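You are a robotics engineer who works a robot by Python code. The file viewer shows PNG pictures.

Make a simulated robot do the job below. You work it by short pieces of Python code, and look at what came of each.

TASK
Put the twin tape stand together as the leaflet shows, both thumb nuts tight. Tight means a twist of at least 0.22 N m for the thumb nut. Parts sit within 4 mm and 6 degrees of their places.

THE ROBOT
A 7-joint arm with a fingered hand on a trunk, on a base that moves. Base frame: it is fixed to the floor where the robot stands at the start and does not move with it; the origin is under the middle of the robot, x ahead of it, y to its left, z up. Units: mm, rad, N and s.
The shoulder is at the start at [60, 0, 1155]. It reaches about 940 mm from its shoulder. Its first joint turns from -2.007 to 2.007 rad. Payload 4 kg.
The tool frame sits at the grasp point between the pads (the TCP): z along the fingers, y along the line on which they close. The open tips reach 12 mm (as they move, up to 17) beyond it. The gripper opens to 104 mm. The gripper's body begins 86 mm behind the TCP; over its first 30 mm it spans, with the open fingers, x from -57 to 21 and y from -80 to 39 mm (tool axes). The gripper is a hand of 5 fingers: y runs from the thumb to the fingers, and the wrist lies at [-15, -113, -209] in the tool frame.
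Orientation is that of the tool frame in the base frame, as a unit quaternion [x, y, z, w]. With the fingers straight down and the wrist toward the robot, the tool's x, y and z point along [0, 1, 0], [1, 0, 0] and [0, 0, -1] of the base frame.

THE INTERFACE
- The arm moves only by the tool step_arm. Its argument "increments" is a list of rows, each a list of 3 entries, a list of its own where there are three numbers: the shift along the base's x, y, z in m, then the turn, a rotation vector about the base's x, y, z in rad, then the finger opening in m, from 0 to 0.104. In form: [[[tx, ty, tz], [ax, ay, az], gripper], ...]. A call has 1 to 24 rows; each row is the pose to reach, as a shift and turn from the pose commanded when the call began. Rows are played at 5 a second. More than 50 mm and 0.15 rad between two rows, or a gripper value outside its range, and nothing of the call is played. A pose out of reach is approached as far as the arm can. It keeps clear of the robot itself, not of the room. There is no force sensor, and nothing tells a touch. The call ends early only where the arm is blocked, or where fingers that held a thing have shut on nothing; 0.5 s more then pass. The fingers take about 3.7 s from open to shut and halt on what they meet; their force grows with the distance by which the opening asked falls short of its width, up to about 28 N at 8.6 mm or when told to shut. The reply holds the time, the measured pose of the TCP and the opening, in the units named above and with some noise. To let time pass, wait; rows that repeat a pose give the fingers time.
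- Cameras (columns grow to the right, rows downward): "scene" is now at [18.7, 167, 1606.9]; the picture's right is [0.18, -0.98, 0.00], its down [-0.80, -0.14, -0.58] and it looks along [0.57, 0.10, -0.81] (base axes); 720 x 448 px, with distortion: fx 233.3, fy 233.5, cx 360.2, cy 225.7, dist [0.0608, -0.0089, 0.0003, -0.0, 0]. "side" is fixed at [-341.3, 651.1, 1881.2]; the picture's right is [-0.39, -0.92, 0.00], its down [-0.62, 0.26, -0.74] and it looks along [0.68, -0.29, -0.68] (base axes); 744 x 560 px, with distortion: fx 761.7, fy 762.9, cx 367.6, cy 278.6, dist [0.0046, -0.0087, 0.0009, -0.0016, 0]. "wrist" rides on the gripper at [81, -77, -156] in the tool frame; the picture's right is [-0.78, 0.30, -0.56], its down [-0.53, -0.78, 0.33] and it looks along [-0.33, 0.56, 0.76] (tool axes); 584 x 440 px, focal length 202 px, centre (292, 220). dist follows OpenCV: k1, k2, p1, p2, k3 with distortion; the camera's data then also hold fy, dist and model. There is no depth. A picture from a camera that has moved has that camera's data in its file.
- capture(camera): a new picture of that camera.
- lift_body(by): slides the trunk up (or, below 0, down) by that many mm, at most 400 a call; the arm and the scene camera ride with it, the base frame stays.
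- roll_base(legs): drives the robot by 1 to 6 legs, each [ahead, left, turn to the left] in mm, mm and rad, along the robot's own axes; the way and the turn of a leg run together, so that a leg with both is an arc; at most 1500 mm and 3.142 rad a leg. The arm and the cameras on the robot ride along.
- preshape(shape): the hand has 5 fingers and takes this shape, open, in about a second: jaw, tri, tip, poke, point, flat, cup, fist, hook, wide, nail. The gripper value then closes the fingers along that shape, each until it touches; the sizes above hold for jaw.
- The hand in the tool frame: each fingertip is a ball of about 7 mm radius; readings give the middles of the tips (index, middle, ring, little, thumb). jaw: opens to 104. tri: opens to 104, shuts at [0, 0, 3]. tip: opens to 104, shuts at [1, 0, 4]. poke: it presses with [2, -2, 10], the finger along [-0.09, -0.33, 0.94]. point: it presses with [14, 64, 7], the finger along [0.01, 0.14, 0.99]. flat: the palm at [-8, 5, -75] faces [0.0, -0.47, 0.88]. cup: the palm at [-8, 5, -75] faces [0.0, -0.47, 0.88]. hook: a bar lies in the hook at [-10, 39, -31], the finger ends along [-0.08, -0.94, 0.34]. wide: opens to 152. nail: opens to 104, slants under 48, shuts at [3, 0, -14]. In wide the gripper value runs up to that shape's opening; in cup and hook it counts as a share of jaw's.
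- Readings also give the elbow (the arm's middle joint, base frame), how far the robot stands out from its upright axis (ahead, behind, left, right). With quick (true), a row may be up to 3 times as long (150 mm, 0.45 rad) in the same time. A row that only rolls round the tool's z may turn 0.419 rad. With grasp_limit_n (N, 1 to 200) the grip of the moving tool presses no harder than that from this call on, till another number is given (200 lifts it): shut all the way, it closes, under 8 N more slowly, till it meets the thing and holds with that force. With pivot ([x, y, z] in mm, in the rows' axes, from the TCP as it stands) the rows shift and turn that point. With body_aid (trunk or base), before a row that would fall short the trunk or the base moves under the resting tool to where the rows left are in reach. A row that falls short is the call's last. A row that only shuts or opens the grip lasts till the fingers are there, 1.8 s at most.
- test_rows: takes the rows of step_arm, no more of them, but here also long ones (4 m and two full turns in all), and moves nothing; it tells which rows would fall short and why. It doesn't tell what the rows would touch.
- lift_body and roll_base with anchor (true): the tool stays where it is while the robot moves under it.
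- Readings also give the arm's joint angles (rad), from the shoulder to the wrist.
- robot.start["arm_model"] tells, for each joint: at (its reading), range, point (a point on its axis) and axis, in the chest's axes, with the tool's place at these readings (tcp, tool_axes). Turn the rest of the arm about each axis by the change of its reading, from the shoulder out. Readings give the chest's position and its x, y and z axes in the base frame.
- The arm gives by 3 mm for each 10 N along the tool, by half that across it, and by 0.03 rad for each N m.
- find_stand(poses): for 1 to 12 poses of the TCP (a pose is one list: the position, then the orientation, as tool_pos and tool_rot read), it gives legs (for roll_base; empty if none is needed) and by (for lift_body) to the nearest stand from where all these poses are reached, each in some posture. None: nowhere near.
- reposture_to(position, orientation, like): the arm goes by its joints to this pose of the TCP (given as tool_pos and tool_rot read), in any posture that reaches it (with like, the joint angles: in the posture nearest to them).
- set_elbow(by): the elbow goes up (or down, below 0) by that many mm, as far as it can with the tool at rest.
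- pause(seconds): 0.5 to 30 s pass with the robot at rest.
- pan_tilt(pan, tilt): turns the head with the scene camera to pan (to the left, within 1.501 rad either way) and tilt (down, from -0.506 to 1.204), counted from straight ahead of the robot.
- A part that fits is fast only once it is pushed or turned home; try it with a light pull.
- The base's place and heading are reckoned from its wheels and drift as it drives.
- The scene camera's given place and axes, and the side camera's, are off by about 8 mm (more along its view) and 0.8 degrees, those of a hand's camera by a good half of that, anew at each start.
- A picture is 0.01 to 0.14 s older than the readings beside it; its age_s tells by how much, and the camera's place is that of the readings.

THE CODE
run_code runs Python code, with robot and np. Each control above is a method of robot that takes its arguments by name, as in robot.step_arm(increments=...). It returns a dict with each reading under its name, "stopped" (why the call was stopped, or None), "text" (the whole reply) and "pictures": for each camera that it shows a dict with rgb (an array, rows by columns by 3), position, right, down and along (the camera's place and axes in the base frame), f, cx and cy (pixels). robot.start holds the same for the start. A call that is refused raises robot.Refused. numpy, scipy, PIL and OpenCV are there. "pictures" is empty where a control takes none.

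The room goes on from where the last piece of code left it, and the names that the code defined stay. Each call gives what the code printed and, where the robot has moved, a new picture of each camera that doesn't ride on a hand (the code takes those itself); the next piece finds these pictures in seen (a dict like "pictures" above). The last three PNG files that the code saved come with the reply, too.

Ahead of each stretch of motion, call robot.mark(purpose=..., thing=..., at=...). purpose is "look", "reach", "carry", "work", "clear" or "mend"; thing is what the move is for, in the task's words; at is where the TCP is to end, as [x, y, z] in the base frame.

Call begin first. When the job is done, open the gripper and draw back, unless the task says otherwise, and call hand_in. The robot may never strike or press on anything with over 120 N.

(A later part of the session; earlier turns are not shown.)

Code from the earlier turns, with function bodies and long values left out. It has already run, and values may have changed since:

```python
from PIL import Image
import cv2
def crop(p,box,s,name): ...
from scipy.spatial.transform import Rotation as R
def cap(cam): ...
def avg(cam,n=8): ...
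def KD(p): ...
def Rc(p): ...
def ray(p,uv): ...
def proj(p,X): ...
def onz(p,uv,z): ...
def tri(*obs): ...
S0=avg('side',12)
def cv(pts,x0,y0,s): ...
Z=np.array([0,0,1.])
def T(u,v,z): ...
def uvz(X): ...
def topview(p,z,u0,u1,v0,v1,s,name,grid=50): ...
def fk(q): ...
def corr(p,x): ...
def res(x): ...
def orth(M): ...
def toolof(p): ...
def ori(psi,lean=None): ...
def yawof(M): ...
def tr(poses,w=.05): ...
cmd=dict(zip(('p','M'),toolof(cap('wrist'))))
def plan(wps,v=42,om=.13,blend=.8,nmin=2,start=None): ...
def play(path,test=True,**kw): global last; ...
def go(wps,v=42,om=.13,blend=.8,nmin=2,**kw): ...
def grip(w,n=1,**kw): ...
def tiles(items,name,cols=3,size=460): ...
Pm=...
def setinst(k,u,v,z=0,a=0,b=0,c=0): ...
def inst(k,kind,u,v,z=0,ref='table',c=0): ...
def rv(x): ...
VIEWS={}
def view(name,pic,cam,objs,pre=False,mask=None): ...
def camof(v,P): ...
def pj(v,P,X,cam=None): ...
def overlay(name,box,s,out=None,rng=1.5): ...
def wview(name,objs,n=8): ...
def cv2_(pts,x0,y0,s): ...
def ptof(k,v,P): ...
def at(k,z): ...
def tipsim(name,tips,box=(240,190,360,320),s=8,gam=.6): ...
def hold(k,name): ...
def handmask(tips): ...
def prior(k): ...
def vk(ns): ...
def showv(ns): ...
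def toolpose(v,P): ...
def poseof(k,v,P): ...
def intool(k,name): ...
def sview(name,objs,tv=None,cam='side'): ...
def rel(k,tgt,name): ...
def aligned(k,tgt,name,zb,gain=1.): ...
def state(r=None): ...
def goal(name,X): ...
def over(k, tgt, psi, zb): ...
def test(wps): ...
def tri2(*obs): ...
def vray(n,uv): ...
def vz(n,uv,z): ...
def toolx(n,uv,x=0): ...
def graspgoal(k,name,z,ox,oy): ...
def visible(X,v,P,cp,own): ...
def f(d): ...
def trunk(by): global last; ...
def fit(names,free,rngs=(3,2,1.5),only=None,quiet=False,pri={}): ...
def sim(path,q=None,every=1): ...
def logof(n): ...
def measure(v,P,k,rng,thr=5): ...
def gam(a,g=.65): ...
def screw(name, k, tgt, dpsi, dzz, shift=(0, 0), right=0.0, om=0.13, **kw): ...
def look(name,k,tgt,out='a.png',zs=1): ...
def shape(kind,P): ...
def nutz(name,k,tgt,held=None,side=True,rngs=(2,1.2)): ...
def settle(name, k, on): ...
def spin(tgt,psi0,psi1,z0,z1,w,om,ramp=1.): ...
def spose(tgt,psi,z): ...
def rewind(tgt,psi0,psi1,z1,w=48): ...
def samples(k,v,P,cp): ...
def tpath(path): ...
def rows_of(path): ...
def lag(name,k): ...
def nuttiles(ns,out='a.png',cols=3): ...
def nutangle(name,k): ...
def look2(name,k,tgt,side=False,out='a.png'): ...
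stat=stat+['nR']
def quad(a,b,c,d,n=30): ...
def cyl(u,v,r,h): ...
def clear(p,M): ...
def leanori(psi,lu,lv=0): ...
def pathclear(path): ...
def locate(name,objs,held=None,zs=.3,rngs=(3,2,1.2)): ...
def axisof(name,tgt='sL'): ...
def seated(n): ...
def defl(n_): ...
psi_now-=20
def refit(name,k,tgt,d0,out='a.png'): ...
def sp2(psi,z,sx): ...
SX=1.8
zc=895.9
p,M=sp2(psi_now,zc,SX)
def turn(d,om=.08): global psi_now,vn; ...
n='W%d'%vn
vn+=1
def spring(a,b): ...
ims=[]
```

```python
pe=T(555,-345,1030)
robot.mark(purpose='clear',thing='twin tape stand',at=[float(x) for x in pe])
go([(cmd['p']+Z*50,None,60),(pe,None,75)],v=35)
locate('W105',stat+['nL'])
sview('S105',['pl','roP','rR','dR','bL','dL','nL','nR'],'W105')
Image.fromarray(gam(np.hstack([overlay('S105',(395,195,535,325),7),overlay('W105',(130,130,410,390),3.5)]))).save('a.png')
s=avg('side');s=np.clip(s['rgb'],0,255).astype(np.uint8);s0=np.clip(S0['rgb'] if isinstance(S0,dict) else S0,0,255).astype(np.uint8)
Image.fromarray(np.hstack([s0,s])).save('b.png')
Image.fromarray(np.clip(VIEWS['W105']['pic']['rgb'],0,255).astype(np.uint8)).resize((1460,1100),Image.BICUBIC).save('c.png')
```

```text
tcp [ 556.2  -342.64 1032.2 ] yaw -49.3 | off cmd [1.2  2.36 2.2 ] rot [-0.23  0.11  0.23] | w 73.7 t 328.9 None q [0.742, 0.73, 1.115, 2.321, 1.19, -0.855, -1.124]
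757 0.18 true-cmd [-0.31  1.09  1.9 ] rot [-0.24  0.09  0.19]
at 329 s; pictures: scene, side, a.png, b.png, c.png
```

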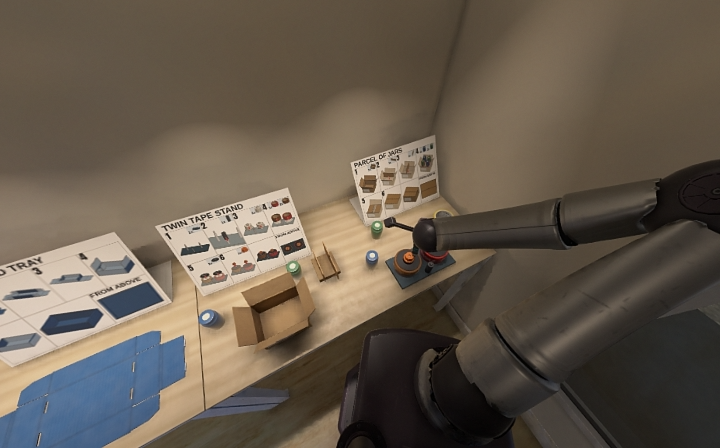

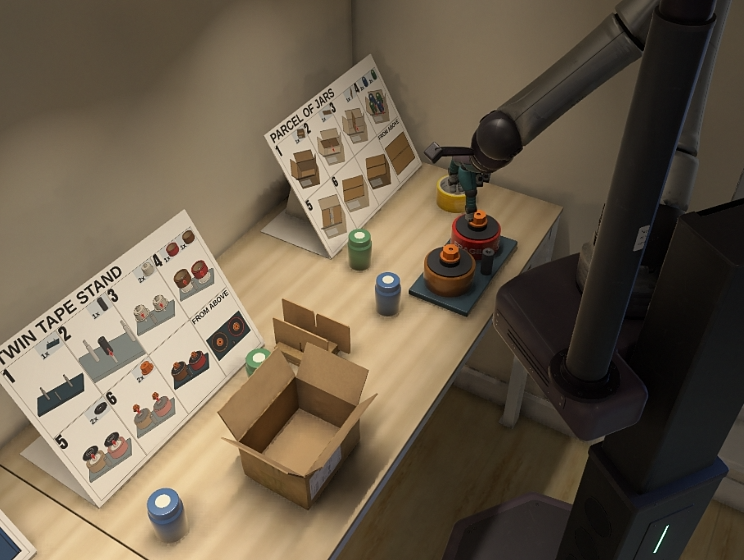

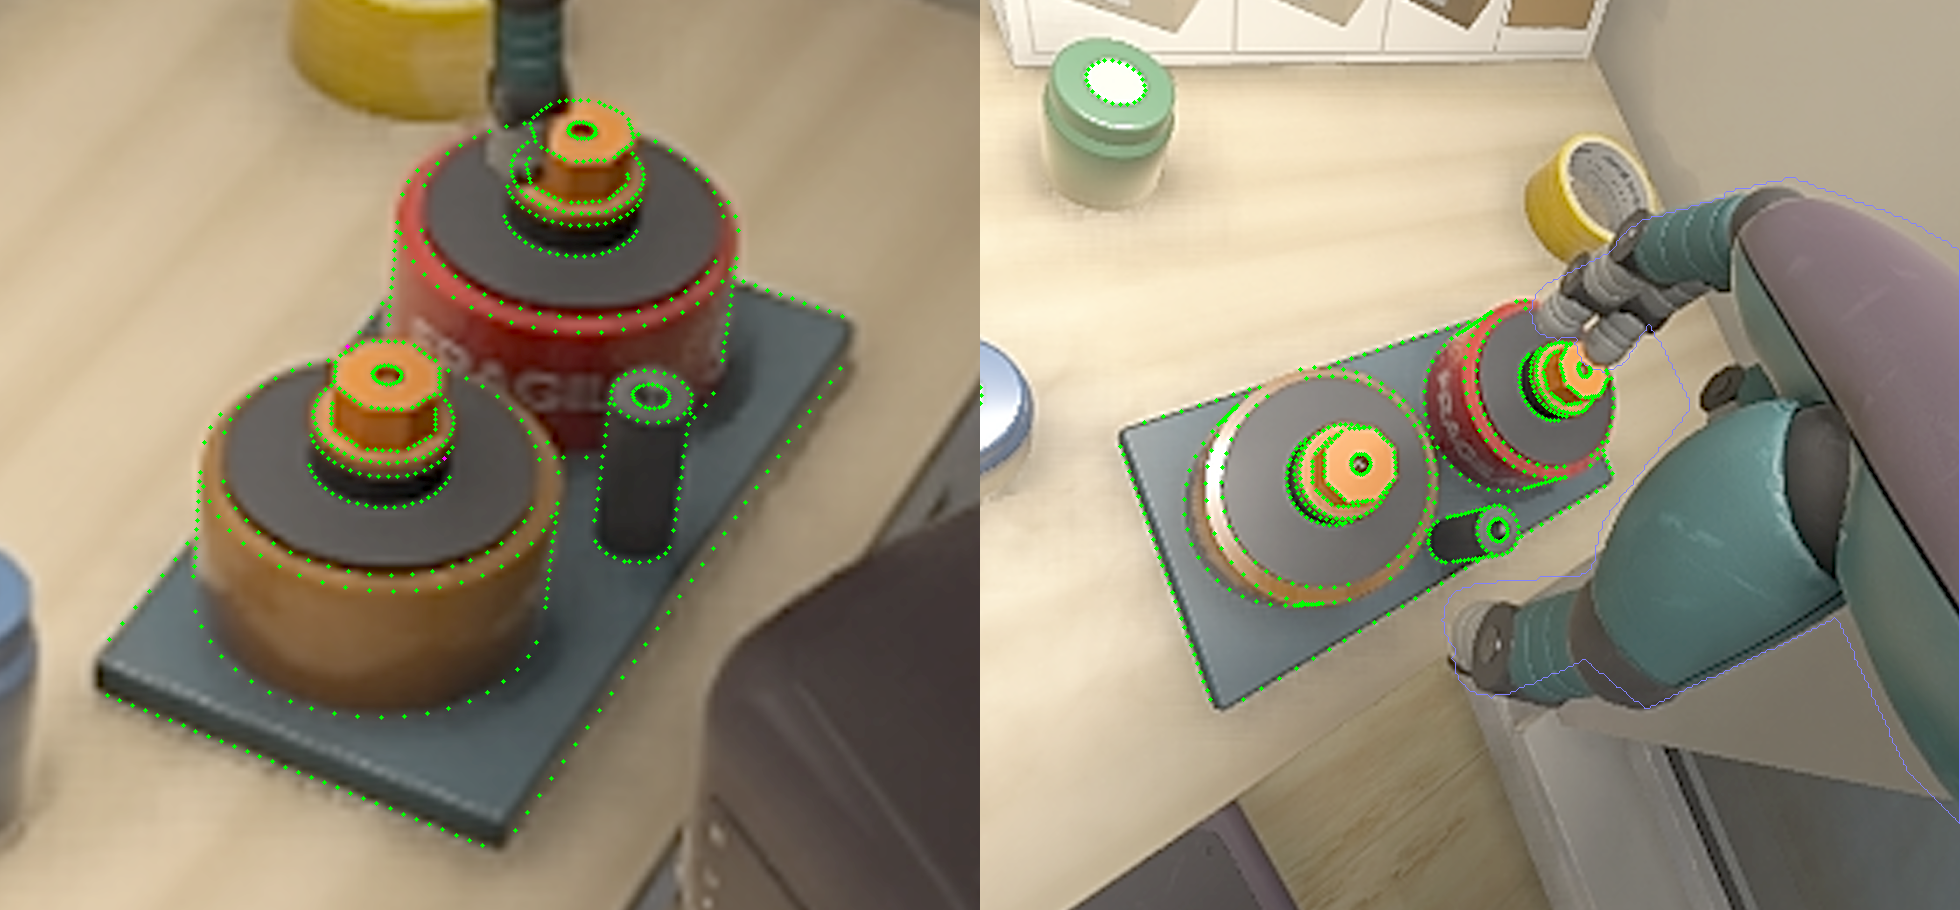

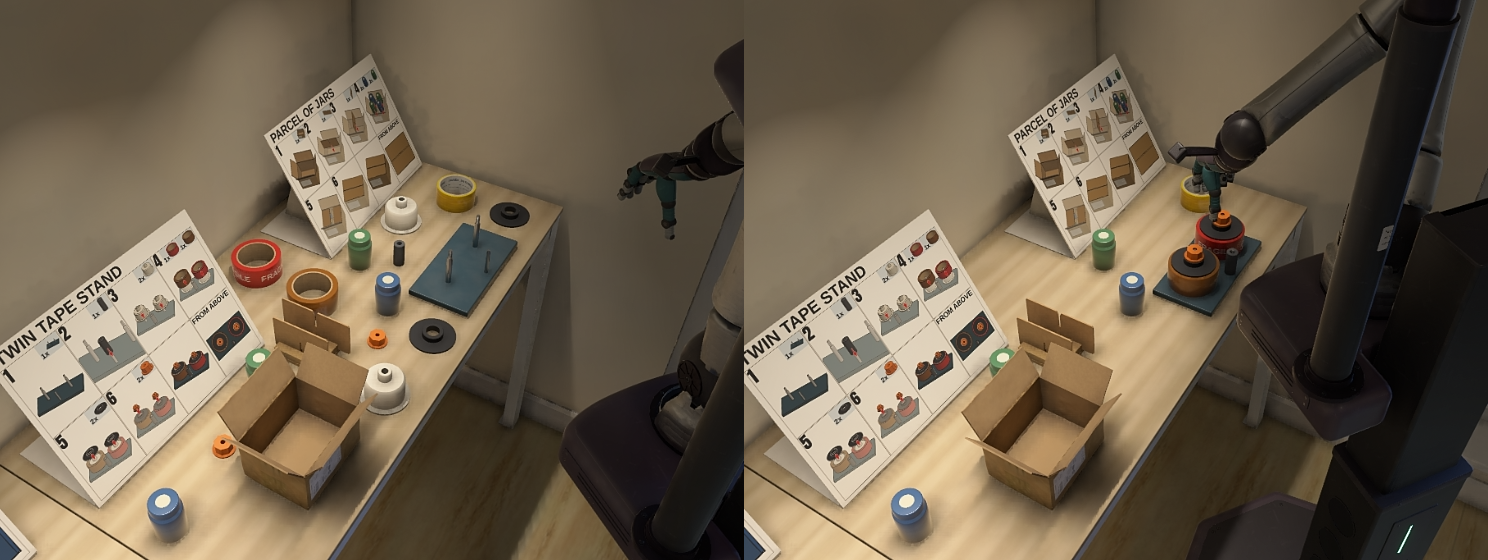

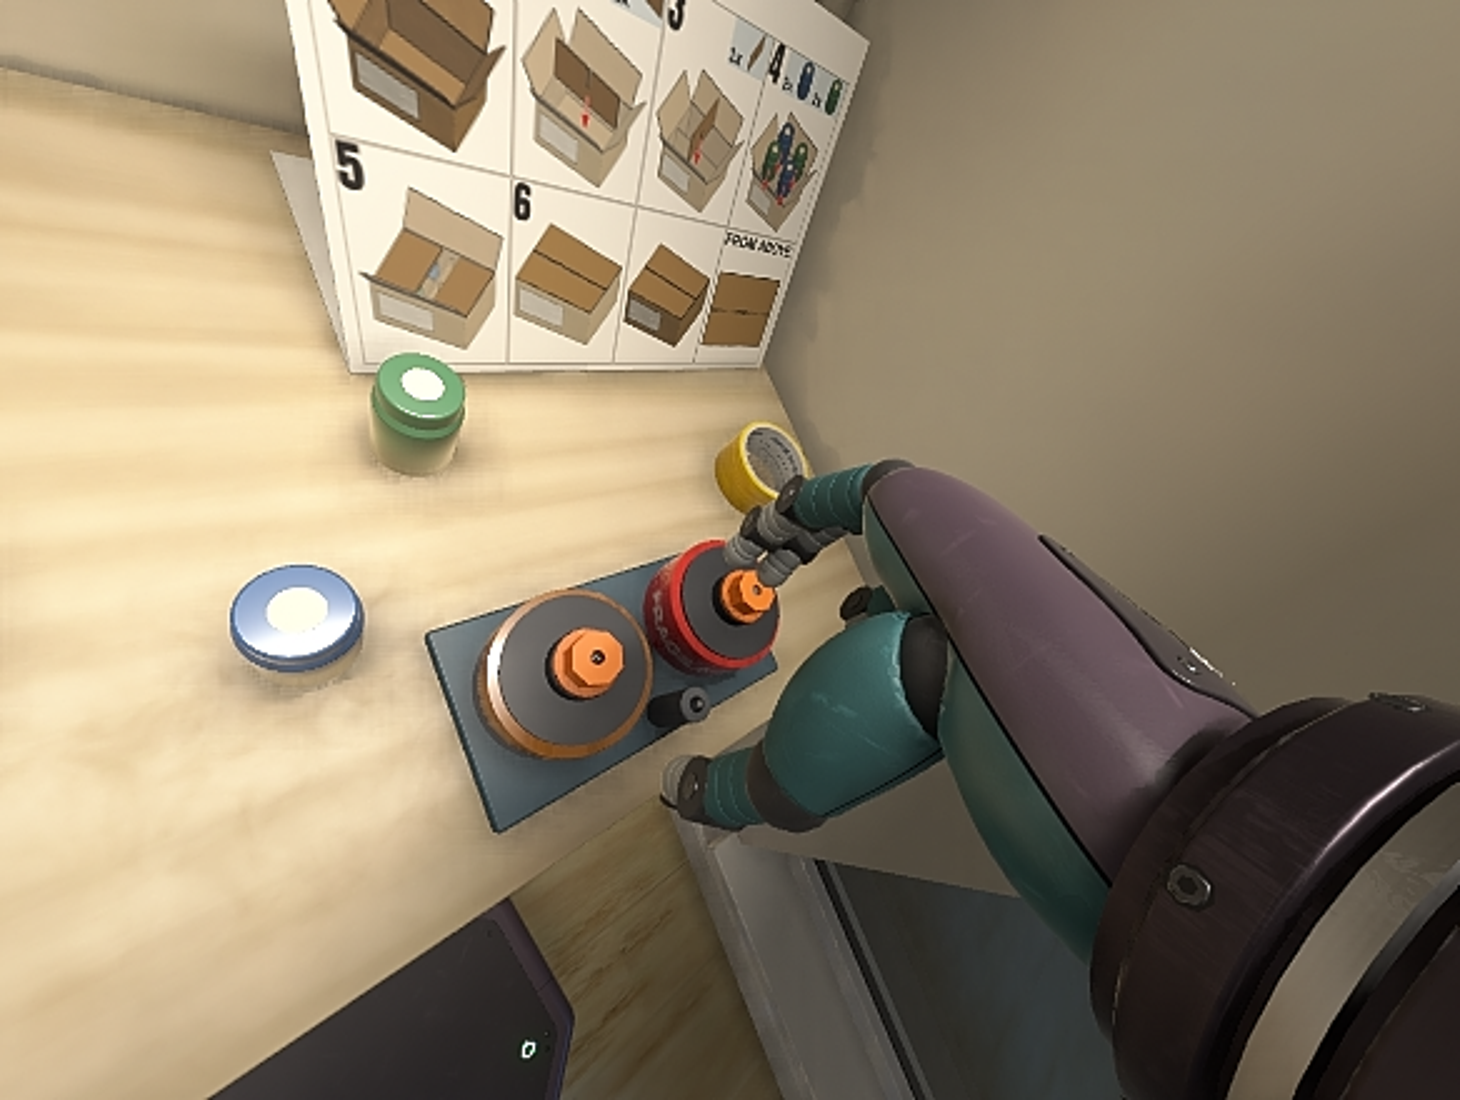

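Request:
hand_in()

```text
Handed in.
```

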